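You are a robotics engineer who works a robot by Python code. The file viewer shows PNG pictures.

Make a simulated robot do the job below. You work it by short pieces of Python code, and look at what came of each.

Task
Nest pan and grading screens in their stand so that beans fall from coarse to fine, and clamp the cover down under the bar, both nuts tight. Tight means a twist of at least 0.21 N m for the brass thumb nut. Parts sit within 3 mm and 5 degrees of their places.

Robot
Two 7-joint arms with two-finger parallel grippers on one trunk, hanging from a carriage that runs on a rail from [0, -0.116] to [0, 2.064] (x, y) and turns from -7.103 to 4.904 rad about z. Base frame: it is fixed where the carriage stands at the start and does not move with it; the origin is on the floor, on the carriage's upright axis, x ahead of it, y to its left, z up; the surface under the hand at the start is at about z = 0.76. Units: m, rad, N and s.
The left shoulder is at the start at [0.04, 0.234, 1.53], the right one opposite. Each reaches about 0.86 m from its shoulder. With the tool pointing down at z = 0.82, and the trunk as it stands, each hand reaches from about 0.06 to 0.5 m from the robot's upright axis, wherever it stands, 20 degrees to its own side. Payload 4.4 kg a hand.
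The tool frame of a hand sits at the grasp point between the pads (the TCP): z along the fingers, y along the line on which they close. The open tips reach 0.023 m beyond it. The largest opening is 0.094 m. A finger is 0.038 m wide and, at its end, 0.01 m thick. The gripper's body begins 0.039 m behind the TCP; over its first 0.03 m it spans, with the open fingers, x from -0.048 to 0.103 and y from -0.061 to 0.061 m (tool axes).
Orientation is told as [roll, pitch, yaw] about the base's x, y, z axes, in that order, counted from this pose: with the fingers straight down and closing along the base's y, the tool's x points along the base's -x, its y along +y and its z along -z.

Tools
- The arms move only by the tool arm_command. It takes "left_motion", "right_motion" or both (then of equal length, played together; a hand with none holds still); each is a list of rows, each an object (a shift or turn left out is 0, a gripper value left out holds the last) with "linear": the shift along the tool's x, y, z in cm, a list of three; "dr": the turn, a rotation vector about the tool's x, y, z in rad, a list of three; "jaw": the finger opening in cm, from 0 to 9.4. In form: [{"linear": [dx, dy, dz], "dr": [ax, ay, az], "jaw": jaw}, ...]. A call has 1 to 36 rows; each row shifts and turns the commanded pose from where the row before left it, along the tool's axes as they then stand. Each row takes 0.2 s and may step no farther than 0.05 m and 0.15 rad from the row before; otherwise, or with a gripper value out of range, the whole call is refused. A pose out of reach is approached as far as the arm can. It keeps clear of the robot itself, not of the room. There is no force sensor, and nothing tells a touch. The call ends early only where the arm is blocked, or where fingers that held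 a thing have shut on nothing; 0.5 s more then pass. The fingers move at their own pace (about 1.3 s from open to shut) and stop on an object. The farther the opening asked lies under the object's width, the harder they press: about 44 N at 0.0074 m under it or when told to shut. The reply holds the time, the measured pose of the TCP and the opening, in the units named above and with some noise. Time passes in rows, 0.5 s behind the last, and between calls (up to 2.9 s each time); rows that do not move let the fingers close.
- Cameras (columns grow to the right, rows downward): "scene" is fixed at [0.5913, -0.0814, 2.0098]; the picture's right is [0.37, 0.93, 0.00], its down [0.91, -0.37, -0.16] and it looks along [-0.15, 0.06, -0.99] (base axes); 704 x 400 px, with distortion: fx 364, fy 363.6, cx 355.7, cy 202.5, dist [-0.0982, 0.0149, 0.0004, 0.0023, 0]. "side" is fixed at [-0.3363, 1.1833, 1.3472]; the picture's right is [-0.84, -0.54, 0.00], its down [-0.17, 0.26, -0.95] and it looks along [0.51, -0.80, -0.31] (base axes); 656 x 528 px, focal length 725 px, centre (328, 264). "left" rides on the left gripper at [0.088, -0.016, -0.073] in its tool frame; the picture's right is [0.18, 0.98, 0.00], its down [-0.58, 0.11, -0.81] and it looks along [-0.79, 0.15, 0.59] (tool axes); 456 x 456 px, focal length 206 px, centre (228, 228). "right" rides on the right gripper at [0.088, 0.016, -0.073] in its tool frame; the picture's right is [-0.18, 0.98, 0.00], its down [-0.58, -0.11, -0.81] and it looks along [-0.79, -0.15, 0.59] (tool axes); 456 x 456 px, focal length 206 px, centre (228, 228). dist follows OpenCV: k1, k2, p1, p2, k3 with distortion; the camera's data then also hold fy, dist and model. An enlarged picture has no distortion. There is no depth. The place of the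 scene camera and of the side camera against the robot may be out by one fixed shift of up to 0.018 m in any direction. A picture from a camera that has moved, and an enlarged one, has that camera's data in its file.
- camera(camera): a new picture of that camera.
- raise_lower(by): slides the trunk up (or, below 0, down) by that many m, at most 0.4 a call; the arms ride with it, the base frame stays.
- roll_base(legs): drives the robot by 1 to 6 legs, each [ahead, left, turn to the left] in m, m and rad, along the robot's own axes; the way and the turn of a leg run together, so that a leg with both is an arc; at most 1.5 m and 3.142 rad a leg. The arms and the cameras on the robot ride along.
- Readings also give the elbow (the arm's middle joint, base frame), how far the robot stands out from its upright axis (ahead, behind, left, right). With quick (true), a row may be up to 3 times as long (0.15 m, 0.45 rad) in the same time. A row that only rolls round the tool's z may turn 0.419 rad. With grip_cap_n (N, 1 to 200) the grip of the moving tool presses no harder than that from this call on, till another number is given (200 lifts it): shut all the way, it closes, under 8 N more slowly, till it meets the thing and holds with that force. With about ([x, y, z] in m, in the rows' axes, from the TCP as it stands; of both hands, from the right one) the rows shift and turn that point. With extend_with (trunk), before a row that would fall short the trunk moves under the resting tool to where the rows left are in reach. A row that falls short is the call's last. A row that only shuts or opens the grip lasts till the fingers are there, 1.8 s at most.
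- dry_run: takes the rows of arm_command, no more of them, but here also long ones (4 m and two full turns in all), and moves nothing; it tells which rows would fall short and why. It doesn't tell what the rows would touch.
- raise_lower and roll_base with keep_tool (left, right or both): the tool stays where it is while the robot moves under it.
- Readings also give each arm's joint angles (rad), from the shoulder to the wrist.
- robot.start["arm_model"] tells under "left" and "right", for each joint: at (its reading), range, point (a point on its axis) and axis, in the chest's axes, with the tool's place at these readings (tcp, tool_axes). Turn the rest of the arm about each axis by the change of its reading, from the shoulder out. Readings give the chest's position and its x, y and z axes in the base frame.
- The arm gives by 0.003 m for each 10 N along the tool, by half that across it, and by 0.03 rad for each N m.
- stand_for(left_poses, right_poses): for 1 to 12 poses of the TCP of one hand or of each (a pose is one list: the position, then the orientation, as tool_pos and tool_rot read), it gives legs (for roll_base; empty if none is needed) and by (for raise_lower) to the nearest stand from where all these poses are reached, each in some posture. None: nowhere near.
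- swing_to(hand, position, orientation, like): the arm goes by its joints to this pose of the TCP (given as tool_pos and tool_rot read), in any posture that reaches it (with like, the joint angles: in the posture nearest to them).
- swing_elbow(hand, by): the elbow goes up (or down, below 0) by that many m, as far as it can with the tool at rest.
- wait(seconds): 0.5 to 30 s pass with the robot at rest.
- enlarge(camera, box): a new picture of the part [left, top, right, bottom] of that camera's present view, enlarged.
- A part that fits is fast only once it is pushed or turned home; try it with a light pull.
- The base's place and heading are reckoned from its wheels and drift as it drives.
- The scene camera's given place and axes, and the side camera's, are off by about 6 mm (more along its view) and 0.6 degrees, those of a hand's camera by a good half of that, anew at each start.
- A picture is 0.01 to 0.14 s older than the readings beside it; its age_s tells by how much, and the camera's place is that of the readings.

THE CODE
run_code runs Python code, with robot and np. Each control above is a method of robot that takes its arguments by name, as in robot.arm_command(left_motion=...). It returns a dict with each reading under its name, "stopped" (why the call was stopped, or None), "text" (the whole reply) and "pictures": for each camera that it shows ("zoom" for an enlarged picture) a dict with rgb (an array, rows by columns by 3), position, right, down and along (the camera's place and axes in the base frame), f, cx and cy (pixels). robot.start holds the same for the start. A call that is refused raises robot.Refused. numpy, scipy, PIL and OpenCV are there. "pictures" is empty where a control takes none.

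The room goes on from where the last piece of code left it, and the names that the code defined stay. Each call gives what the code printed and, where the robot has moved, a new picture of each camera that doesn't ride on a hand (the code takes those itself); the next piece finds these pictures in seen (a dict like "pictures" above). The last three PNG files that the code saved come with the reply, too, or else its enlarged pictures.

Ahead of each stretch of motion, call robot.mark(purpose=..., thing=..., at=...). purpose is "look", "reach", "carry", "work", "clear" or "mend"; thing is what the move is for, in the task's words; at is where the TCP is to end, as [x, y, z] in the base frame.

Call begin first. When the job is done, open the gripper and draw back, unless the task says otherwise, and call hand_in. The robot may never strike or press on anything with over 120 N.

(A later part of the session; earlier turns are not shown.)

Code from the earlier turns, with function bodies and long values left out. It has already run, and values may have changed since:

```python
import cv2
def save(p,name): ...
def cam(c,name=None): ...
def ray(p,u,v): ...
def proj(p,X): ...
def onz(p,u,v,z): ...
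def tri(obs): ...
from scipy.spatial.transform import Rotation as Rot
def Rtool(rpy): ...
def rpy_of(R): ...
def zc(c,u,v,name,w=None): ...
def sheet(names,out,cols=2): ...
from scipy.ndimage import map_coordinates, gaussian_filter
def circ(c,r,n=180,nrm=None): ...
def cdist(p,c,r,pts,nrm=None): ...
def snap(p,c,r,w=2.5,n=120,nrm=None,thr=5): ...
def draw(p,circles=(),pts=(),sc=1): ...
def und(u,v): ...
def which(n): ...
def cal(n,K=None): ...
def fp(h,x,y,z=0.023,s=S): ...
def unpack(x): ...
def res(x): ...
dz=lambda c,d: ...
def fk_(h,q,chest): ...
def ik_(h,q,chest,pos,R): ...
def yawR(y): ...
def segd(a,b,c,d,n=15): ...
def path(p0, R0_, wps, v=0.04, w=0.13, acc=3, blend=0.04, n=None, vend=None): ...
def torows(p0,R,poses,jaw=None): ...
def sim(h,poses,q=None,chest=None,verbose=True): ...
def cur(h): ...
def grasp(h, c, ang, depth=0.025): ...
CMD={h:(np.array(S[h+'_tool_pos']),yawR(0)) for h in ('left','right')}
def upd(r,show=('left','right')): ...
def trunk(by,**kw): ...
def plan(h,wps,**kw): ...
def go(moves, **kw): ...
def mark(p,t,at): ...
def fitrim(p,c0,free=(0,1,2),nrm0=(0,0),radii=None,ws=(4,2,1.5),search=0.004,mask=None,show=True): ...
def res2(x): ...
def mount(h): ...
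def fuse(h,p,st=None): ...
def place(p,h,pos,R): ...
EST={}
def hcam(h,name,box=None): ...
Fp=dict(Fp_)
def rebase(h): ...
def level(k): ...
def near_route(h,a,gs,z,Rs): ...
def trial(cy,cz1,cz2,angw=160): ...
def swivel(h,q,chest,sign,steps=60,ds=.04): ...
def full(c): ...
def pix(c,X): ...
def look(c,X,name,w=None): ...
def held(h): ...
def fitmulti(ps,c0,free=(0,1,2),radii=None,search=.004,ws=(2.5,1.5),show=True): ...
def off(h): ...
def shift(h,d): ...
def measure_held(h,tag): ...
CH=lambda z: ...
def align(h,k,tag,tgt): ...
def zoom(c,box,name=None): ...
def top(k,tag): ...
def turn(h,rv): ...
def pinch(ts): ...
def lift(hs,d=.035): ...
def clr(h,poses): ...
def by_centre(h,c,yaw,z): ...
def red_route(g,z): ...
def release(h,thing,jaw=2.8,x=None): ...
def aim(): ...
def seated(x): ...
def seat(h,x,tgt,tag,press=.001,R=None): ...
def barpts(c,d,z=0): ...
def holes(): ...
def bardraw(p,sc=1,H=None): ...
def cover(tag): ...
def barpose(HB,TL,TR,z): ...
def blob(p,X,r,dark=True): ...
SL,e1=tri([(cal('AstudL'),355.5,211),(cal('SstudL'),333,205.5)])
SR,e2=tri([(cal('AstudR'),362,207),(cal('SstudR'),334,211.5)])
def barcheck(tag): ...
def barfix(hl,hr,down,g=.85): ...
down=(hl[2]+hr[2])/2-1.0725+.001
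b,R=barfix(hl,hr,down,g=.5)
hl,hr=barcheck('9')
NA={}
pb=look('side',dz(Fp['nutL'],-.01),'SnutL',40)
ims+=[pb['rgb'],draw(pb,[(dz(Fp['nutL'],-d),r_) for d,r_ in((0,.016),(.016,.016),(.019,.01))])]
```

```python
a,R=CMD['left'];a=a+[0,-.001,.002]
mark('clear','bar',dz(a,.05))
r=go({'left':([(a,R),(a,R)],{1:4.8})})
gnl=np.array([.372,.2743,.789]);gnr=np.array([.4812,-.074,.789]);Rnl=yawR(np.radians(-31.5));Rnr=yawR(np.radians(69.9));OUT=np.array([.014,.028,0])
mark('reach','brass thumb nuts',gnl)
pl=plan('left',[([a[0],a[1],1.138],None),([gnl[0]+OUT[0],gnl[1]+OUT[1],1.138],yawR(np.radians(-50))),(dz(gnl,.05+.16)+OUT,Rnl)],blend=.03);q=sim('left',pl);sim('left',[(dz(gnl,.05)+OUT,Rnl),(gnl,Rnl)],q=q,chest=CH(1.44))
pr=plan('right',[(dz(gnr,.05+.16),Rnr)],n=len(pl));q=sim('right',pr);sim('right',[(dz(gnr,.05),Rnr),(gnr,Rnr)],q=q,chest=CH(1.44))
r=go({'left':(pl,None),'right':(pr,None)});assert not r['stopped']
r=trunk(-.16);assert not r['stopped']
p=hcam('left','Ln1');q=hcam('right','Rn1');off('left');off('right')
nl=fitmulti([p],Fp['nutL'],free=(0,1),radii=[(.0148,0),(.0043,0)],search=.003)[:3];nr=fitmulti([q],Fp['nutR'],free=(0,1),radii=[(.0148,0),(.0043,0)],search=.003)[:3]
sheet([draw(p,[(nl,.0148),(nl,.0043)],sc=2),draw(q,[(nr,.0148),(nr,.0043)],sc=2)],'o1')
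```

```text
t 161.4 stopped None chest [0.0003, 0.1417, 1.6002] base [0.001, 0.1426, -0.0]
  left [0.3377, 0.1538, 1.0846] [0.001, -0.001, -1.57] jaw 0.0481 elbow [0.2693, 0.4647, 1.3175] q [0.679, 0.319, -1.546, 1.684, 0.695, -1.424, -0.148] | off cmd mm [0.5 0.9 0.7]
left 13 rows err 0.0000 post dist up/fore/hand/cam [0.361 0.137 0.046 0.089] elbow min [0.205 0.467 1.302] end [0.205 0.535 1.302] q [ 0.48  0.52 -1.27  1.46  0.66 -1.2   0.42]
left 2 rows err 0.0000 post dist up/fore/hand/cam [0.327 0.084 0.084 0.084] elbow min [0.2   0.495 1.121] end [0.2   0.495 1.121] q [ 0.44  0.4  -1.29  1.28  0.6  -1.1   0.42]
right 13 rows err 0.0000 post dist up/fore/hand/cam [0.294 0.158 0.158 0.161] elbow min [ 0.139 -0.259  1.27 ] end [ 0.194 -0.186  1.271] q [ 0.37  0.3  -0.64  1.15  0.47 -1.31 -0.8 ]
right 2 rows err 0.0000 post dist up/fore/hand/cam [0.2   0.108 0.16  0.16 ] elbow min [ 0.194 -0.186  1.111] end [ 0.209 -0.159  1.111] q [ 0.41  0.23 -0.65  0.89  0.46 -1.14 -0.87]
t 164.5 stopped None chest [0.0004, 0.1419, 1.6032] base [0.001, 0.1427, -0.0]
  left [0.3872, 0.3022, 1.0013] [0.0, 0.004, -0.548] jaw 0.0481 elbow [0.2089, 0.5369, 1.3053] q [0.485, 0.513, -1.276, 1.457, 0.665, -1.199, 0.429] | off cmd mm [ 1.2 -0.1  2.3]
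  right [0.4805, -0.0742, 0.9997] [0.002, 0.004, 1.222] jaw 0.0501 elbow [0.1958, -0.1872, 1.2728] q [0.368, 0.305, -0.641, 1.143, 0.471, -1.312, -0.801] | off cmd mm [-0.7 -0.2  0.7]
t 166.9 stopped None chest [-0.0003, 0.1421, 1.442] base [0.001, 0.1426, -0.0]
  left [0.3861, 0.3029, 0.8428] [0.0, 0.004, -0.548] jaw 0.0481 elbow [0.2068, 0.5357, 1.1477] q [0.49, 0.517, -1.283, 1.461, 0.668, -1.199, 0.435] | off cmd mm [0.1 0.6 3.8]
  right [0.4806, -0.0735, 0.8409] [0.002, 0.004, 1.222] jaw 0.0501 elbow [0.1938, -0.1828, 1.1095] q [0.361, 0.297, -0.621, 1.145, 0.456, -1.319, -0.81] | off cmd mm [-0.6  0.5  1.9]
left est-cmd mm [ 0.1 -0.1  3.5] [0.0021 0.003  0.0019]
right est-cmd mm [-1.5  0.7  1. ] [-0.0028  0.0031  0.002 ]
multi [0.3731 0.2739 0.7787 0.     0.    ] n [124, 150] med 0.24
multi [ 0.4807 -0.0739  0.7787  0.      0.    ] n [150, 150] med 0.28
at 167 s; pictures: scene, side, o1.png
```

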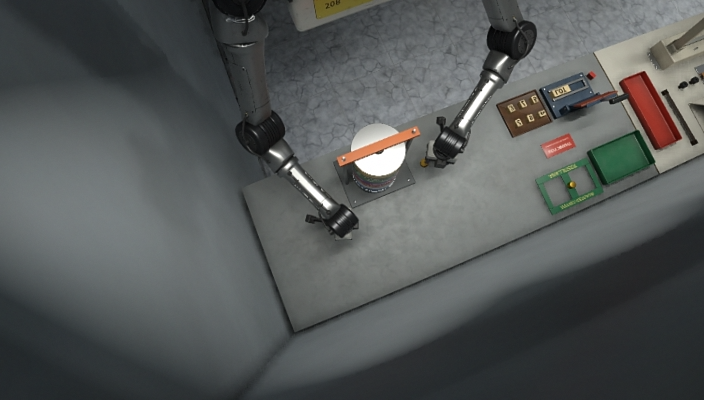

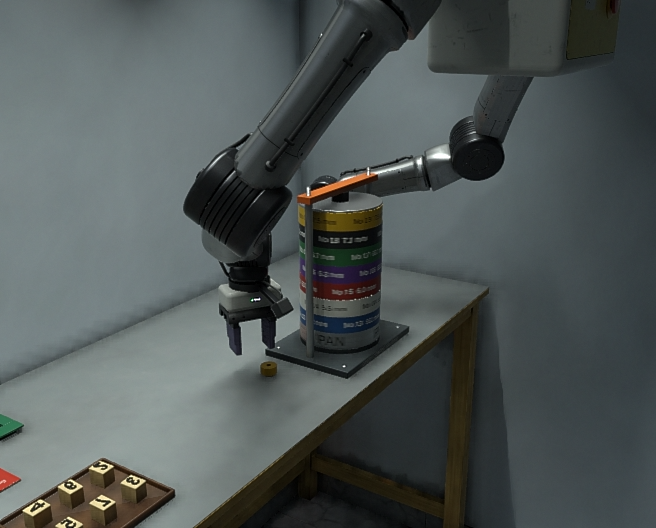

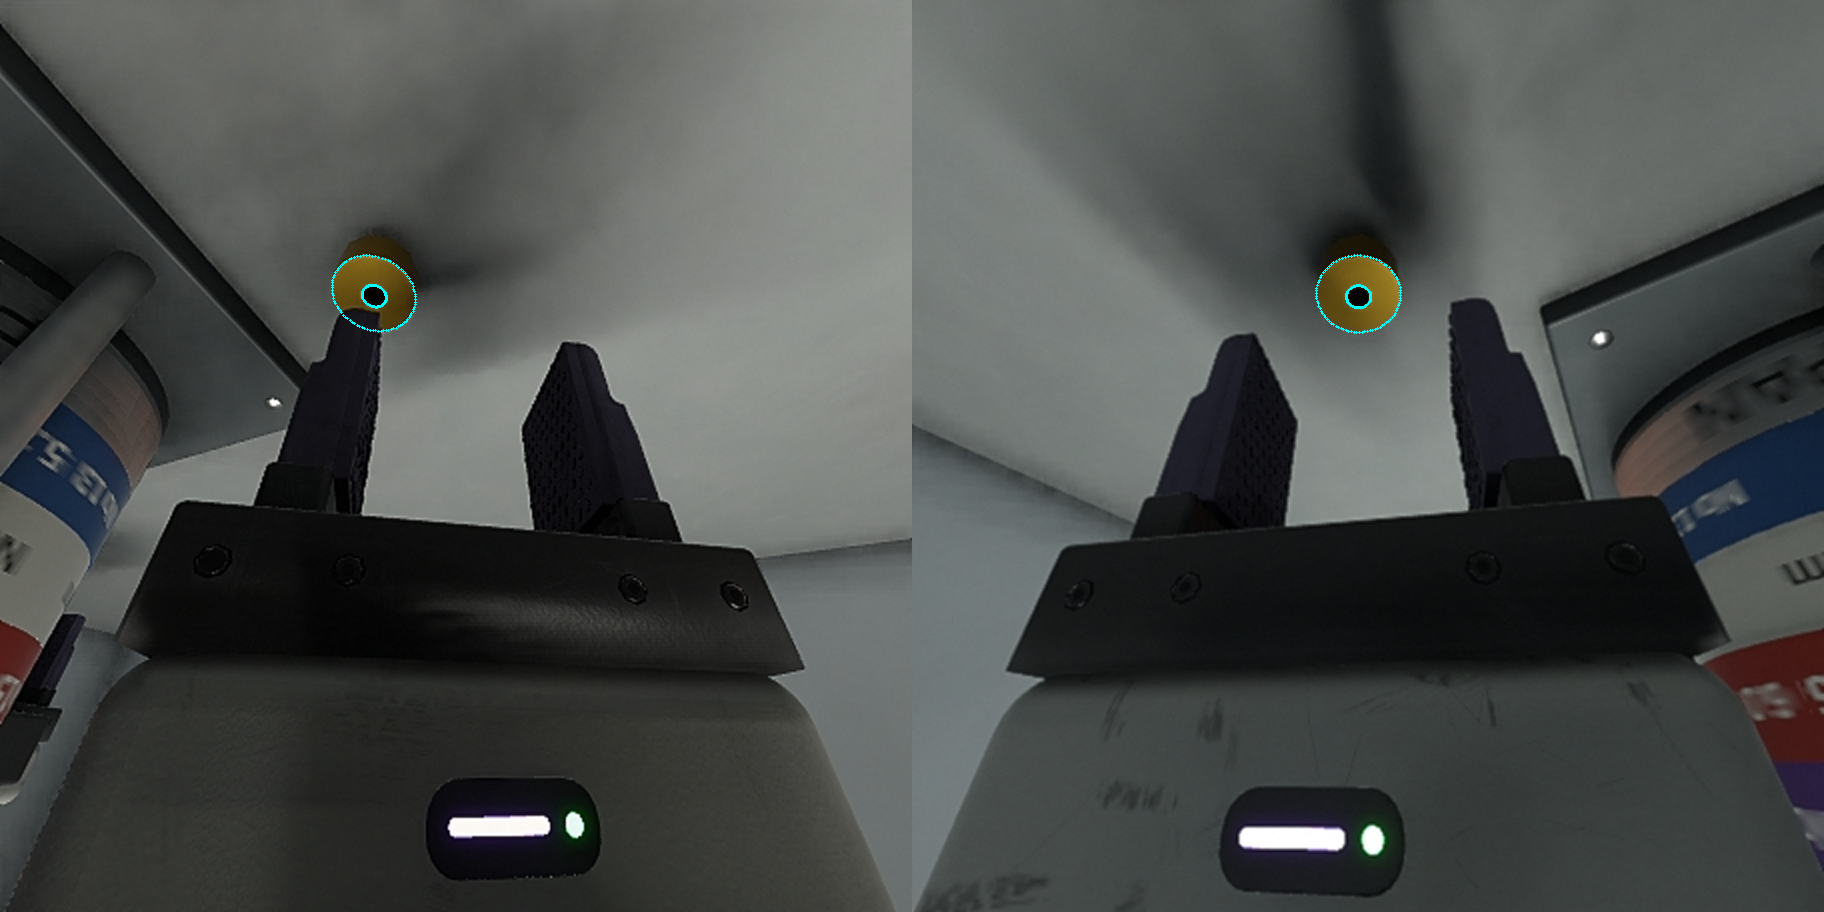

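```python
shift('left',[0,-.0003,.0025]);shift('right',[-.001,.0005,.0008]);turn('left',[.002,.001,.002]);turn('right',[-.0018,.002,.001])
gnl=np.array([.3726,.2741,.789]);gnr=np.array([.4809,-.074,.789])
pl=plan('left',[(dz(gnl,.028),Rnl),(gnl,None)],v=.016,acc=2,blend=.012,vend=3);pr=plan('right',[(dz(gnr,.02),Rnr),(gnr,None)],v=.016,acc=2,n=len(pl),vend=3)
r=go({'left':(pl,None),'right':(pr,None)});assert not r['stopped']
def nut_in_hand(h,tag,z0=.0103):
    p=hcam(h,h[0].upper()+tag,[168,140,288,260]);off(h);pos,R=EST[h];c=pos+R@[0,0,z0]
    a=fitmulti([p],c,free=(0,1),radii=[(.0148,0),(.0043,0)],search=.003,show=False)[:3]
    b=fitmulti([p],a,free=(0,1,2),radii=[(.0148,0),(.0043,0)],search=0,ws=(4,3),show=False)[:3]
    print(h,'nut top in tool mm',(R.T@(a-pos)*1000).round(1),(R.T@(b-pos)*1000).round(1),'world',a)
    return a,draw(p,[(a,.0148),(a,.0043),(dz(a,-.014),.0148)])
o=[]
for h in CMD:
    hcam(h,h[0].upper()+'t');o.append(nut_in_hand(h,'n2',EST[h][0][2]-.7787))
sheet([i[1] for i in o]+[look('side',dz(gnl,-.01),'Sx',70)['rgb']],'o1',3)
```

```text
t 168.9 stopped None chest [-0.0004, 0.1421, 1.4419] base [0.001, 0.1427, -0.0]
  left [0.3724, 0.2741, 0.7901] [0.0, -0.004, -0.548] jaw 0.0481 elbow [0.2044, 0.4947, 1.1219] q [0.445, 0.396, -1.304, 1.271, 0.606, -1.091, 0.428] | off cmd mm [-0.2  0.   1.1]
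  right [0.4806, -0.074, 0.7895] [0.002, 0.004, 1.222] jaw 0.0501 elbow [0.2133, -0.1557, 1.1142] q [0.407, 0.223, -0.635, 0.881, 0.45, -1.143, -0.878] | off cmd mm [-0.3  0.   0.5]
left est-cmd mm [-0.9 -1.2  0.5] [-0.0021 -0.0034  0.0022]
left nut top in tool mm [-2.1  1.1 10.8] [-1.   0.8  9.8] world [0.3741 0.2727 0.7787]
right est-cmd mm [-0.1  0.  -0. ] [-0.0028  0.0016  0.0019]
right nut top in tool mm [-0.8 -0.6 10.3] [-1.  -0.7 10.5] world [ 0.4817 -0.0735  0.7787]
at 169 s; pictures: scene, side, o1.png
```

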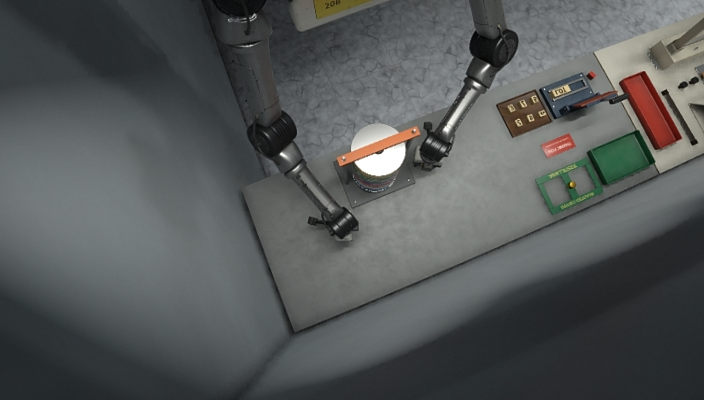

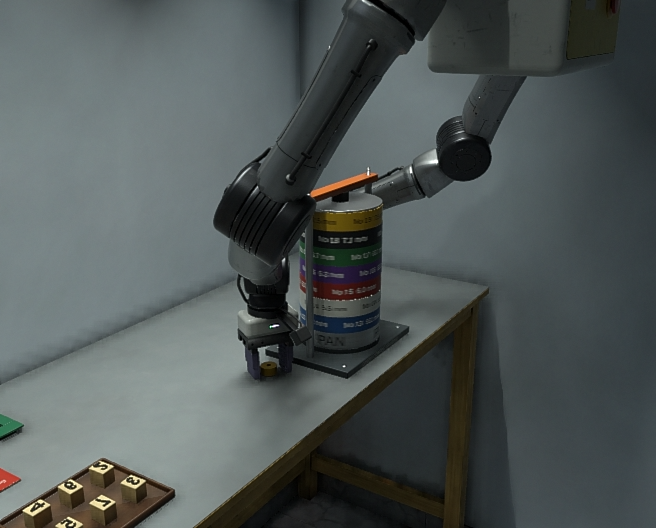

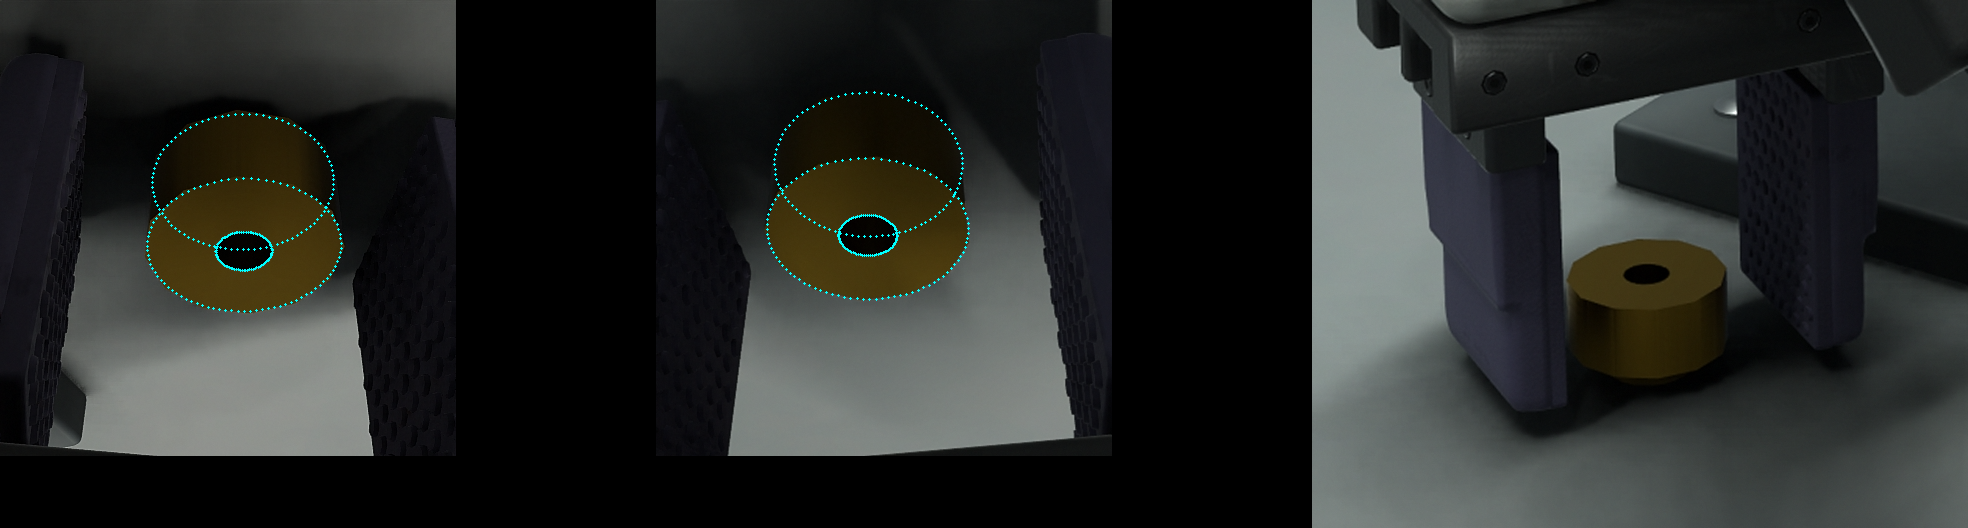

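```python
m={}
for h,dx in(('left',-.0011),('right',-.0006)):
    a,R=CMD[h];a=a+R@[dx,0,0];m[h]=([(a,R),(a,R),(a,R)],{1:0})
r=go(m,grip_cap_n=22);assert all(.026<r[h+'_grip_width']<.031 for h in CMD)
o=[nut_in_hand(h,'n3') for h in CMD]
mark('carry','brass thumb nuts',dz(SL,.02))
r=go({'left':(plan('left',[(dz(CMD['left'][0],.015),None),(dz(gnl,.045)+OUT,None)],v=.016,acc=2,blend=.01),None),'right':(plan('right',[(dz(CMD['right'][0],.045),None)],v=.014,acc=2),None)});assert not r['stopped']
o+=[nut_in_hand(h,'n4') for h in CMD];sheet([i[1] for i in o],'o1',4)
for h,St,ys in(('left',SL,(90,120,150)),('right',SR,(70,100,130))):
  for cz in(1.62,):
    a,R=CMD[h];y0=np.degrees(rpy_of(R)[2])
    for yw in ys:
        print(h,cz,yw);Ry_=yawR(np.radians(yw))
        q=sim(h,path(dz(a,cz-1.442),R,[([a[0],a[1],1.14],yawR(np.radians(y0+(yw-y0)*.15))),([St[0],St[1],1.145],Ry_),([St[0],St[1],1.11],None)]),chest=CH(cz))
        for k in range(4): q=sim(h,[(np.r_[St[:2],1.11],yawR(np.radians(yw-90*k-t))) for t in range(10,91,10)],q=q,chest=CH(cz))
```

```text
t 170.6 stopped None chest [-0.0004, 0.142, 1.4419] base [0.001, 0.1426, -0.0]
  left [0.3742, 0.2741, 0.7898] [0.0, -0.004, -0.548] jaw 0.0285 elbow [0.2025, 0.4909, 1.1213] q [0.447, 0.394, -1.302, 1.265, 0.607, -1.091, 0.426] | off cmd mm [0.7 0.6 0.8]
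  right [0.4807, -0.0735, 0.7896] [0.001, -0.006, 1.222] jaw 0.0287 elbow [0.2093, -0.1565, 1.1145] q [0.403, 0.223, -0.632, 0.883, 0.457, -1.138, -0.881] | off cmd mm [-0.4 -0.1  0.6]
left est-cmd mm [-0.2 -0.5  0.2] [-0.0017 -0.0033  0.002 ]
left nut top in tool mm [-0.2 -0.2 10.3] [ 0.2 -0.3  9.8] world [0.3735 0.2727 0.7789]
right est-cmd mm [-0.9 -0.2 -0.5] [ 0.0049 -0.0008  0.002 ]
right nut top in tool mm [-0.3  0.4 10.3] [-0.3  0.4 10.3] world [ 0.4799 -0.0731  0.7782]
t 172.3 stopped None chest [-0.0004, 0.1421, 1.4419] base [0.001, 0.1426, -0.0]
  left [0.3872, 0.3032, 0.8331] [0.0, -0.005, -0.548] jaw 0.0285 elbow [0.2057, 0.5338, 1.1432] q [0.475, 0.506, -1.269, 1.433, 0.654, -1.178, 0.419] | off cmd mm [ 0.6  1.1 -0.9]
  right [0.4801, -0.0732, 0.835] [0.001, -0.006, 1.222] jaw 0.0284 elbow [0.195, -0.1805, 1.1105] q [0.361, 0.291, -0.621, 1.127, 0.461, -1.3, -0.817] | off cmd mm [-1.   0.2  1. ]
left est-cmd mm [ 0.4  0.6 -0.6] [-0.002  -0.0037  0.0025]
left nut top in tool mm [-0.2 -0.2 10.3] [ 0.3 -0.3  9.8] world [0.3872 0.3024 0.8231]
right est-cmd mm [-1.6  0.6  0.9] [ 0.0059 -0.0007  0.0019]
right nut top in tool mm [-0.3  0.4 10.3] [-0.1  0.5 10.1] world [ 0.4792 -0.0723  0.8246]
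left 1.62 90
left 21 rows err 0.0000 post dist up/fore/hand/cam [0.366 0.15  0.023 0.118] elbow min [0.109 0.432 1.255] end [0.109 0.432 1.255] q [ 0.13  0.21 -0.79  1.78  0.24 -1.72  2.39]
left 9 rows err 0.0000 post dist up/fore/hand/cam [0.368 0.185 0.023 0.118] elbow min [0.119 0.442 1.259] end [0.202 0.495 1.302] q [ 0.44  0.4  -1.23  1.78  0.55 -1.56  1.2 ]
left 9 rows err 0.0000 post dist up/fore/hand/cam [0.393 0.185 0.023 0.117] elbow min [0.212 0.498 1.309] end [0.281 0.507 1.362] q [ 0.76  0.44 -1.64  1.78  0.75 -1.36 -0.11]
left 9 rows err 0.0000 post dist up/fore/hand/cam [0.42  0.185 0.023 0.117] elbow min [0.288 0.485 1.369] end [0.344 0.485 1.428] q [ 1.04  0.37 -2.01  1.78  0.89 -1.13 -1.46]
left 9 rows err 0.0000 post dist up/fore/hand/cam [0.448 0.185 0.023 0.118] elbow min [0.35  0.427 1.435] end [0.392 0.427 1.498] q [ 1.3   0.19 -2.37  1.78  1.   -0.85 -2.79]
left 1.62 120
left 24 rows err 0.0000 post dist up/fore/hand/cam [0.361 0.151 0.023 0.118] elbow min [0.081 0.401 1.247] end [0.081 0.401 1.247] q [ 0.04  0.11 -0.66  1.78  0.12 -1.74  2.78]
left 9 rows err 0.0000 post dist up/fore/hand/cam [0.364 0.185 0.023 0.118] elbow min [0.091 0.413 1.249] end [0.175 0.482 1.285] q [ 0.34  0.36 -1.1   1.78  0.47 -1.62  1.62]
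left 9 rows err 0.0000 post dist up/fore/hand/cam [0.384 0.185 0.023 0.117] elbow min [0.185 0.487 1.291] end [0.258 0.507 1.343] q [ 0.66  0.44 -1.52  1.78  0.69 -1.42  0.34]
left 9 rows err 0.0000 post dist up/fore/hand/cam [0.412 0.185 0.023 0.117] elbow min [0.267 0.495 1.35 ] end [0.326 0.495 1.407] q [ 0.96  0.4  -1.9   1.78  0.85 -1.21 -1.  ]
left 9 rows err 0.0000 post dist up/fore/hand/cam [0.44  0.185 0.023 0.118] elbow min [0.333 0.449 1.415] end [0.38  0.449 1.476] q [ 1.23  0.26 -2.26  1.78  0.97 -0.95 -2.34]
left 1.62 150
left 28 rows err 0.0000 post dist up/fore/hand/cam [0.359 0.15  0.023 0.118] elbow min [0.034 0.32  1.245] end [0.034 0.321 1.249] q [-0.09 -0.12 -0.41  1.78 -0.15 -1.74  2.99]
left 9 rows err 0.0000 post dist up/fore/hand/cam [0.361 0.184 0.023 0.118] elbow min [0.041 0.336 1.245] end [0.115 0.438 1.257] q [ 0.15  0.23 -0.82  1.78  0.26 -1.71  1.9 ]
left 9 rows err 0.0000 post dist up/fore/hand/cam [0.37  0.185 0.023 0.118] elbow min [0.126 0.448 1.261] end [0.208 0.497 1.306] q [ 0.46  0.4  -1.26  1.78  0.56 -1.55  0.69]
left 9 rows err 0.0000 post dist up/fore/hand/cam [0.394 0.185 0.023 0.117] elbow min [0.217 0.5   1.312] end [0.285 0.507 1.367] q [ 0.78  0.44 -1.66  1.78  0.76 -1.35 -0.62]
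left 9 rows err 0.0000 post dist up/fore/hand/cam [0.422 0.185 0.023 0.118] elbow min [0.293 0.483 1.374] end [0.348 0.483 1.432] q [ 1.06  0.36 -2.04  1.78  0.9  -1.12 -1.97]
right 1.62 70
right 11 rows err 0.0000 post dist up/fore/hand/cam [0.306 0.171 0.023 0.118] elbow min [ 0.087 -0.225  1.269] end [ 0.087 -0.219  1.269] q [ 0.07  0.4  -0.68  1.88  0.35 -1.67 -0.48]
right 9 rows err 0.0000 post dist up/fore/hand/cam [0.362 0.184 0.023 0.118] elbow min [ 0.021 -0.207  1.245] end [ 0.021 -0.088  1.245] q [-0.13  0.01 -0.25  1.88 -0.02 -1.75  0.6 ]
right 9 rows err 0.0000 post dist up/fore/hand/cam [0.362 0.184 0.023 0.117] elbow min [ 0.01  -0.07   1.246] end [0.012 0.034 1.267] q [-0.17 -0.35  0.06  1.88 -0.33 -1.68  1.76]
right 9 rows err 0.1070 post dist up/fore/hand/cam [0.343 0.185 0.023 0.117] elbow min [0.012 0.025 1.263] end [0.043 0.025 1.263] q [-0.07 -0.35  0.39  1.92 -0.28 -1.71  2.98]
right 9 rows err 0.2866 post dist up/fore/hand/cam [0.259 0.211 0.023 0.118] elbow min [0.072 0.007 1.263] end [0.347 0.009 1.429] q [ 1.04 -0.35  1.92  2.25 -0.85 -1.56  3.  ]
right 1.62 100
right 11 rows err 0.0000 post dist up/fore/hand/cam [0.306 0.171 0.023 0.118] elbow min [ 0.112 -0.248  1.284] end [ 0.112 -0.244  1.284] q [ 0.15  0.48 -0.81  1.88  0.44 -1.62 -0.89]
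right 9 rows err 0.0000 post dist up/fore/hand/cam [0.363 0.184 0.023 0.118] elbow min [ 0.036 -0.236  1.247] end [ 0.036 -0.133  1.247] q [-0.09  0.14 -0.38  1.88  0.1  -1.74  0.23]
right 9 rows err 0.0000 post dist up/fore/hand/cam [0.362 0.184 0.023 0.117] elbow min [ 0.01  -0.117  1.245] end [0.011 0.022 1.263] q [-0.17 -0.31  0.03  1.88 -0.31 -1.69  1.28]
right 9 rows err 0.0000 post dist up/fore/hand/cam [0.374 0.185 0.023 0.117] elbow min [0.013 0.039 1.269] end [0.013 0.039 1.269] q [-0.17 -0.36  0.07  1.88 -0.35 -1.67  2.79]
right 9 rows err 0.2441 post dist up/fore/hand/cam [0.264 0.158 0.023 0.118] elbow min [0.013 0.012 1.264] end [0.318 0.014 1.391] q [ 0.92 -0.36  1.98  1.52 -0.86 -1.04  3.  ]
right 1.62 130
right 14 rows err 0.0000 post dist up/fore/hand/cam [0.306 0.171 0.023 0.118] elbow min [ 0.137 -0.268  1.29 ] end [ 0.137 -0.264  1.3  ] q [ 0.24  0.54 -0.94  1.88  0.51 -1.57 -1.31]
right 9 rows err 0.0000 post dist up/fore/hand/cam [0.367 0.185 0.023 0.118] elbow min [ 0.056 -0.258  1.254] end [ 0.056 -0.175  1.254] q [-0.03  0.26 -0.51  1.88  0.22 -1.72 -0.14]
right 9 rows err 0.0000 post dist up/fore/hand/cam [0.362 0.184 0.023 0.117] elbow min [ 0.011 -0.16   1.245] end [ 0.011 -0.025  1.251] q [-0.16 -0.17 -0.1   1.88 -0.19 -1.73  0.91]
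right 9 rows err 0.0000 post dist up/fore/hand/cam [0.367 0.185 0.023 0.117] elbow min [ 0.01  -0.008  1.255] end [0.013 0.043 1.27 ] q [-0.17 -0.38  0.08  1.88 -0.36 -1.67  2.26]
right 9 rows err 0.2363 post dist up/fore/hand/cam [0.263 0.185 0.023 0.118] elbow min [0.013 0.021 1.266] end [0.164 0.021 1.284] q [ 0.31 -0.38  1.03  1.75 -0.44 -1.62  2.95]
at 172 s; pictures: scene, side, o1.png
```

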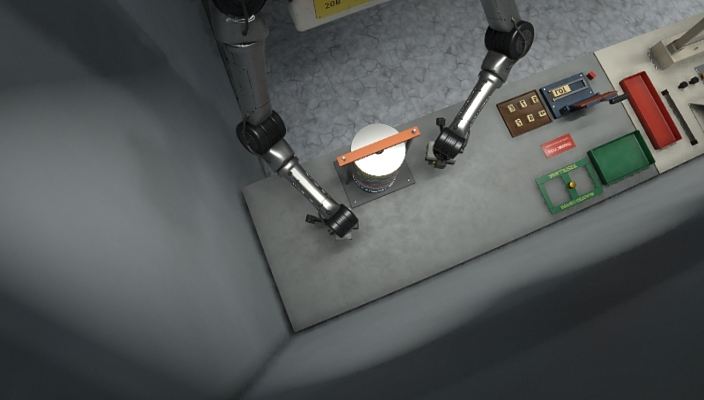

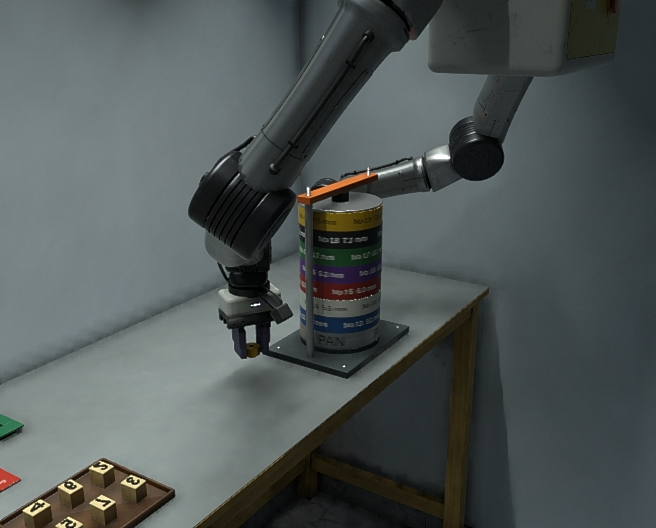

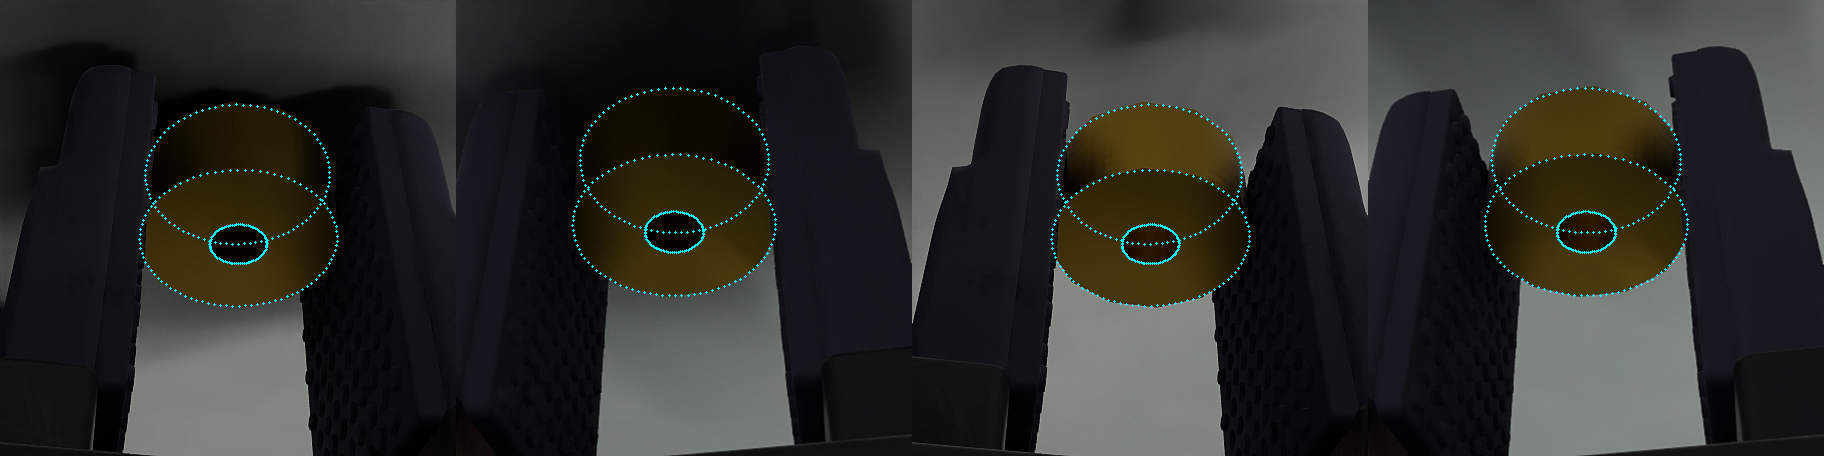

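```python
r=trunk(.175);assert not r['stopped']
a,R=CMD['left'];turn('left',[-.001,-.0015,.001]);turn('right',[.002,0,.001]);shift('right',[-.0007,.0002,.0002])
YL=115
ps=plan('left',[([a[0]-.004,a[1]-.008,1.135],yawR(np.radians(15))),([SL[0],SL[1],1.14],yawR(np.radians(YL)))],w=.145,blend=.04);sim('left',ps)
t=robot.dry_run(left_motion=torows(*CMD['left'],ps))['text'];print(t);assert t.startswith('every')
mark('carry','brass thumb nut',dz(SL,.016))
r=go({'left':(ps,None)});assert not r['stopped'];print(r["left joints allow a turn about the tool's z of"])
def nutcheck(h,St,tag,dzs=0):
    p=hcam(h,h[0].upper()+tag,[158,110,298,250]);off(h);pos,R=EST[h];c=pos+R@[-.0002,0,.0103]
    pb=look('side',dz(St,.008),'S'+tag,50)
    cs=[(c,.0148),(dz(c,-.014),.0148),(dz(c,-.019),.0085),(St,.0032)]
    sheet([draw(p,cs[:1]+cs[-1:],sc=1.5),draw(pb,cs,sc=1.3),cv2.resize(p['rgb'],None,fx=1.5,fy=1.5),cv2.resize(pb['rgb'],None,fx=1.3,fy=1.3)],'o1');print('nut top - stud top mm',((c-St)*1000).round(1));return p,pb,c
p,pb,c=nutcheck('left',SL,'n5')
```

```text
t 175.0 stopped None chest [0.0008, 0.1431, 1.6146] base [0.001, 0.1426, -0.0]
  left [0.3871, 0.3031, 1.0072] [0.0, -0.004, -0.548] jaw 0.0285 elbow [0.2076, 0.5307, 1.3169] q [0.485, 0.506, -1.286, 1.429, 0.661, -1.169, 0.428] | off cmd mm [ 0.5  1.  -1.8]
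  right [0.479, -0.0734, 1.0092] [0.0, -0.006, 1.222] jaw 0.0284 elbow [0.1927, -0.1841, 1.2852] q [0.363, 0.291, -0.62, 1.124, 0.461, -1.297, -0.82] | off cmd mm [-2.1  0.   0.2]
left 21 rows err 0.0001 post dist up/fore/hand/cam [0.357 0.146 0.053 0.118] elbow min [0.094 0.409 1.244] end [0.094 0.409 1.244] q [ 0.08  0.14 -0.69  1.88  0.16 -1.84  2.74]
every row is in reach
t 179.5 stopped None chest [-0.0001, 0.1426, 1.6164] base [0.001, 0.1427, -0.0]
  left [0.3353, 0.1982, 1.1384] [-0.002, -0.001, 2.004] jaw 0.0285 elbow [0.09, 0.4057, 1.2475] q [0.066, 0.131, -0.681, 1.866, 0.147, -1.833, 2.721] | off cmd mm [-0.7  0.5 -1.6]
[6.283, -0.698]
left est-cmd mm [-0.8  0.2 -1.9] [ 0.0015 -0.0014 -0.0032]
nut top - stud top mm [-0.9  0.4 40.1]
at 180 s; pictures: scene, side, o1.png
```

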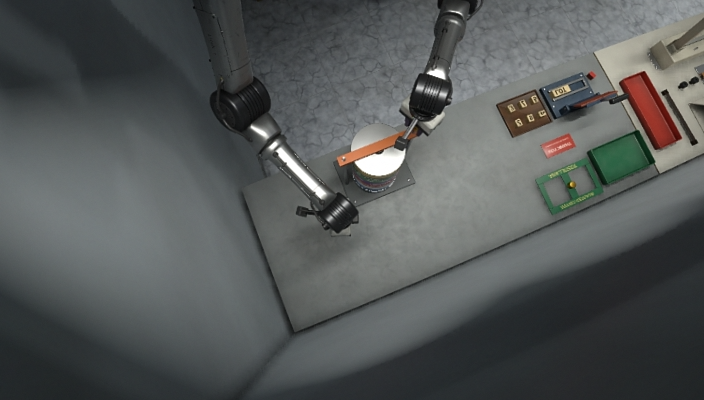

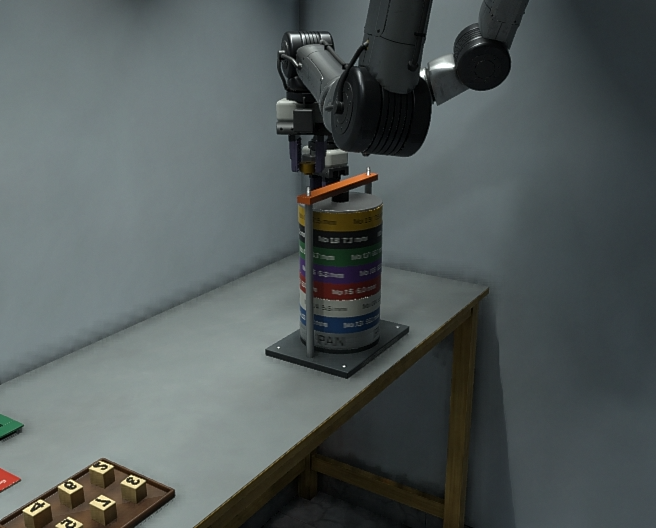

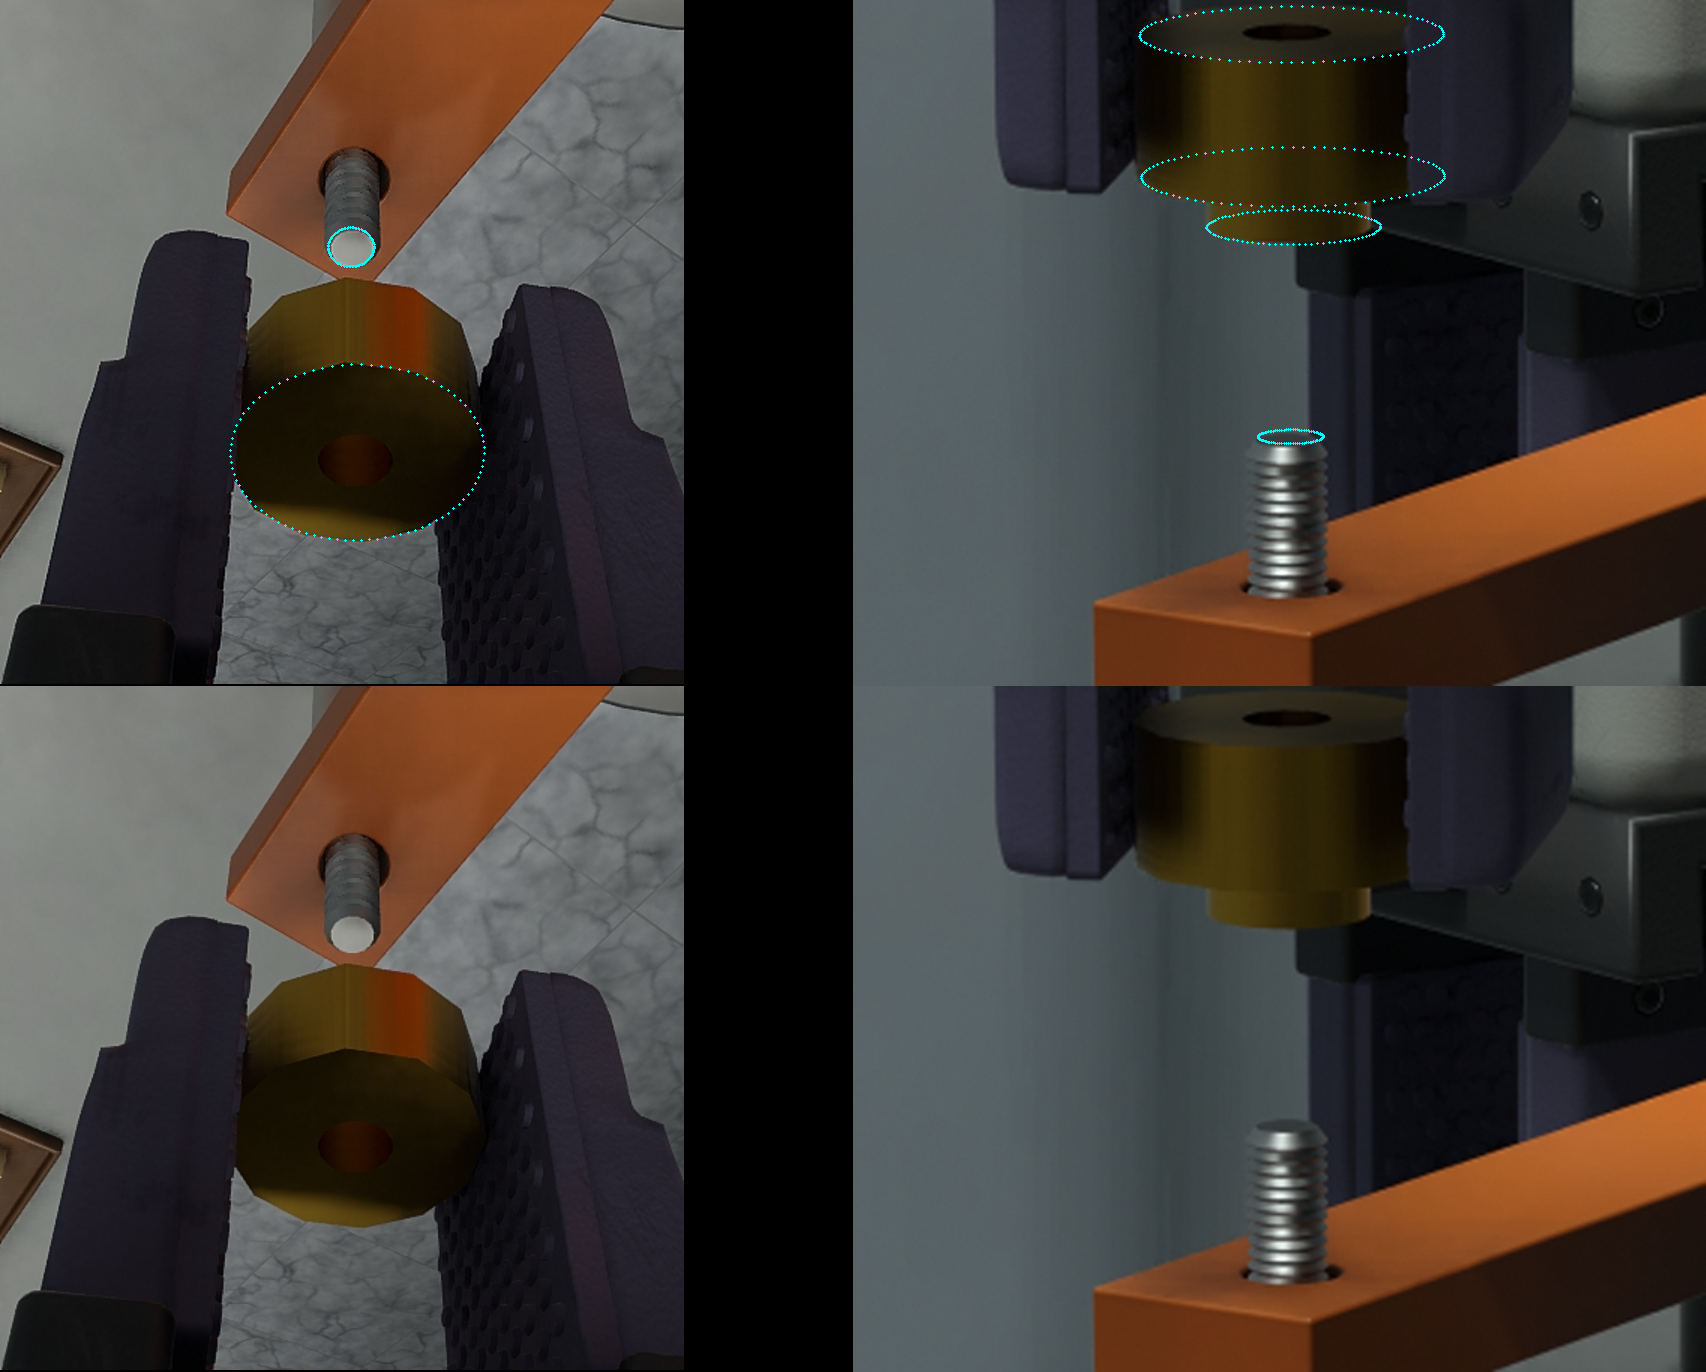

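```python
s_,e1=tri([(p,352.5/1.5,248/1.5),(pb,434/1.3,440/1.3)]);n_,e2=tri([(p,355.5/1.5,460/1.5),(pb,433.5/1.3,32/1.3)]);d=n_-s_;print(d*1000,e1,e2)
a,R=CMD['left'];b=a+np.r_[-d[:2]*.7,-(d[2]-.019-.002)]
r=go({'left':(plan('left',[(b,None)],v=.007,acc=1,vend=2),None)})
p,pb,c=nutcheck('left',SL,'n6')
```

```text
[-0.2953  0.036  40.5013] [np.float64(0.000273677949785264), np.float64(0.0002736779497851402)] [np.float64(0.00016225365303504927), np.float64(0.00016225365303508042)]
t 180.9 stopped None chest [0.0, 0.1427, 1.6164] base [0.001, 0.1427, -0.0]
  left [0.3375, 0.1979, 1.1191] [-0.003, -0.001, 2.002] jaw 0.0285 elbow [0.0869, 0.4045, 1.2474] q [0.058, 0.129, -0.681, 1.813, 0.136, -1.773, 2.709] | off cmd mm [ 1.3  0.2 -1.4]
left est-cmd mm [ 0.2 -0.3 -1.4] [ 0.0017 -0.0025 -0.0049]
nut top - stud top mm [ 0.3 -0.1 21.1]
at 181 s; pictures: scene, side, o1.png
```

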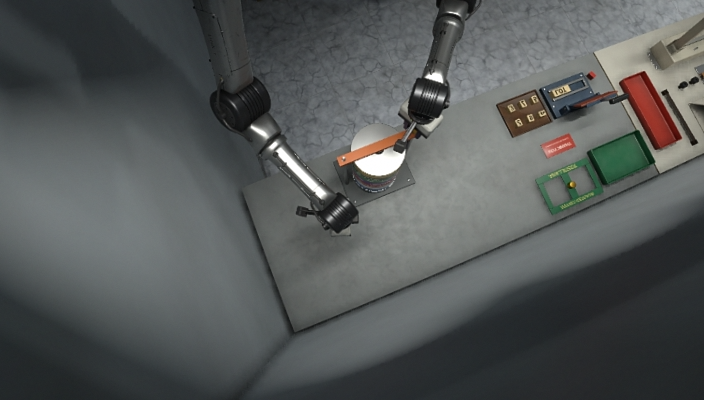

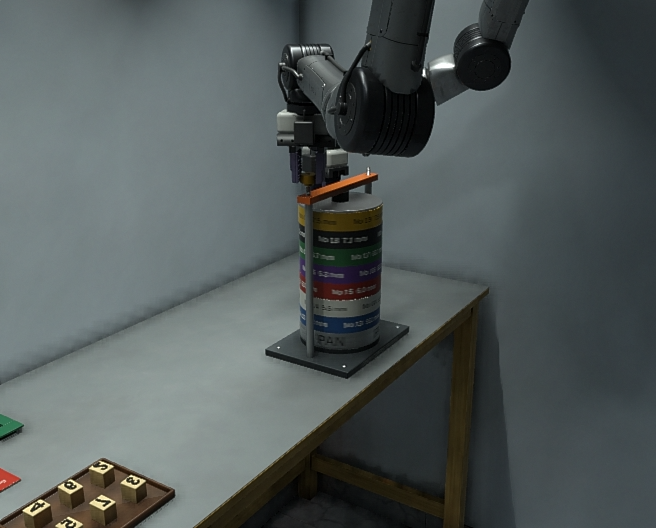

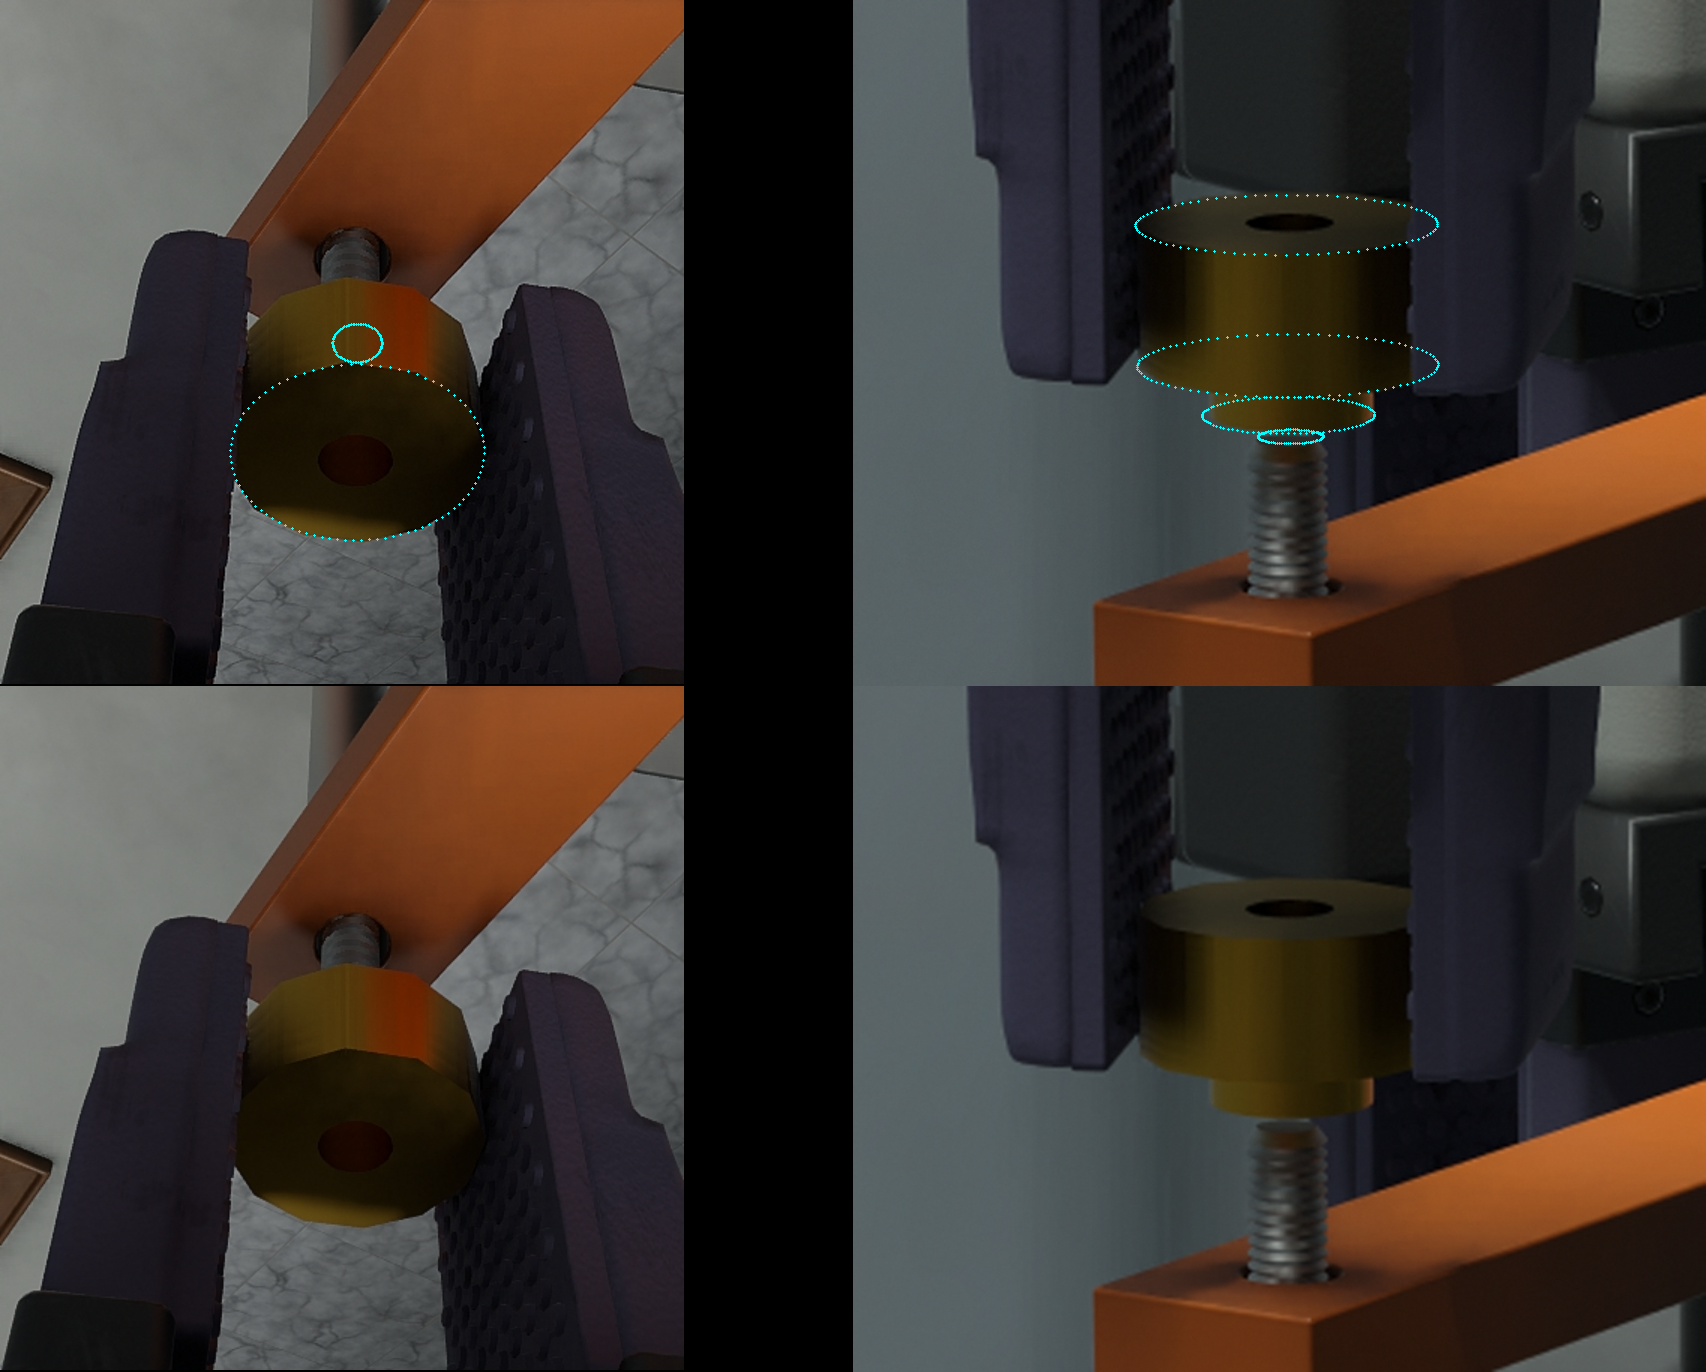

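```python
shift('left',[0,0,-.0014])
def lower_nut(h,St,steps):
    for i,s_ in enumerate(steps):
        r=go({h:(plan(h,[(dz(CMD[h][0],-s_),None)],v=.003,acc=1),None)})
        p,pb,c=nutcheck(h,St,'n7')
        if r['stopped'] or (EST[h][0]-CMD[h][0])[2]>.0013:break
    return p,pb,c
p,pb,c=lower_nut('left',SL,[.005,.004,.004])
```

```text
t 181.7 stopped None chest [0.0, 0.1427, 1.6164] base [0.001, 0.1427, -0.0]
  left [0.3376, 0.1986, 1.114] [-0.003, -0.001, 2.004] jaw 0.0285 elbow [0.0865, 0.4055, 1.2454] q [0.056, 0.129, -0.681, 1.801, 0.134, -1.761, 2.707] | off cmd mm [ 1.4  0.9 -0.1]
left est-cmd mm [ 0.3  0.3 -0.1] [ 0.0022 -0.0027 -0.0046]
nut top - stud top mm [ 0.4  0.4 16. ]
t 182.5 stopped None chest [0.0, 0.1427, 1.6159] base [0.001, 0.1426, -0.0]
  left [0.3355, 0.1993, 1.1102] [-0.003, 0.001, 2.002] jaw 0.0285 elbow [0.0881, 0.4076, 1.2443] q [0.061, 0.136, -0.689, 1.792, 0.145, -1.749, 2.717] | off cmd mm [-0.7  1.6  0.1]
left est-cmd mm [-0.2  0.6  0.2] [ 0.0004 -0.0032 -0.0043]
nut top - stud top mm [-0.   0.8 12.3]
t 183.4 stopped None chest [0.0001, 0.1427, 1.616] base [0.001, 0.1427, -0.0]
  left [0.3364, 0.1988, 1.1067] [-0.003, -0.003, 2.004] jaw 0.0288 elbow [0.0859, 0.4085, 1.2453] q [0.061, 0.134, -0.689, 1.78, 0.141, -1.738, 2.716] | off cmd mm [0.2 1.1 0.6]
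left est-cmd mm [0.2 0.1 0.8] [ 0.0028 -0.0027 -0.003 ]
nut top - stud top mm [0.3 0.3 8.9]
at 183 s; pictures: scene, side, o1.png
```

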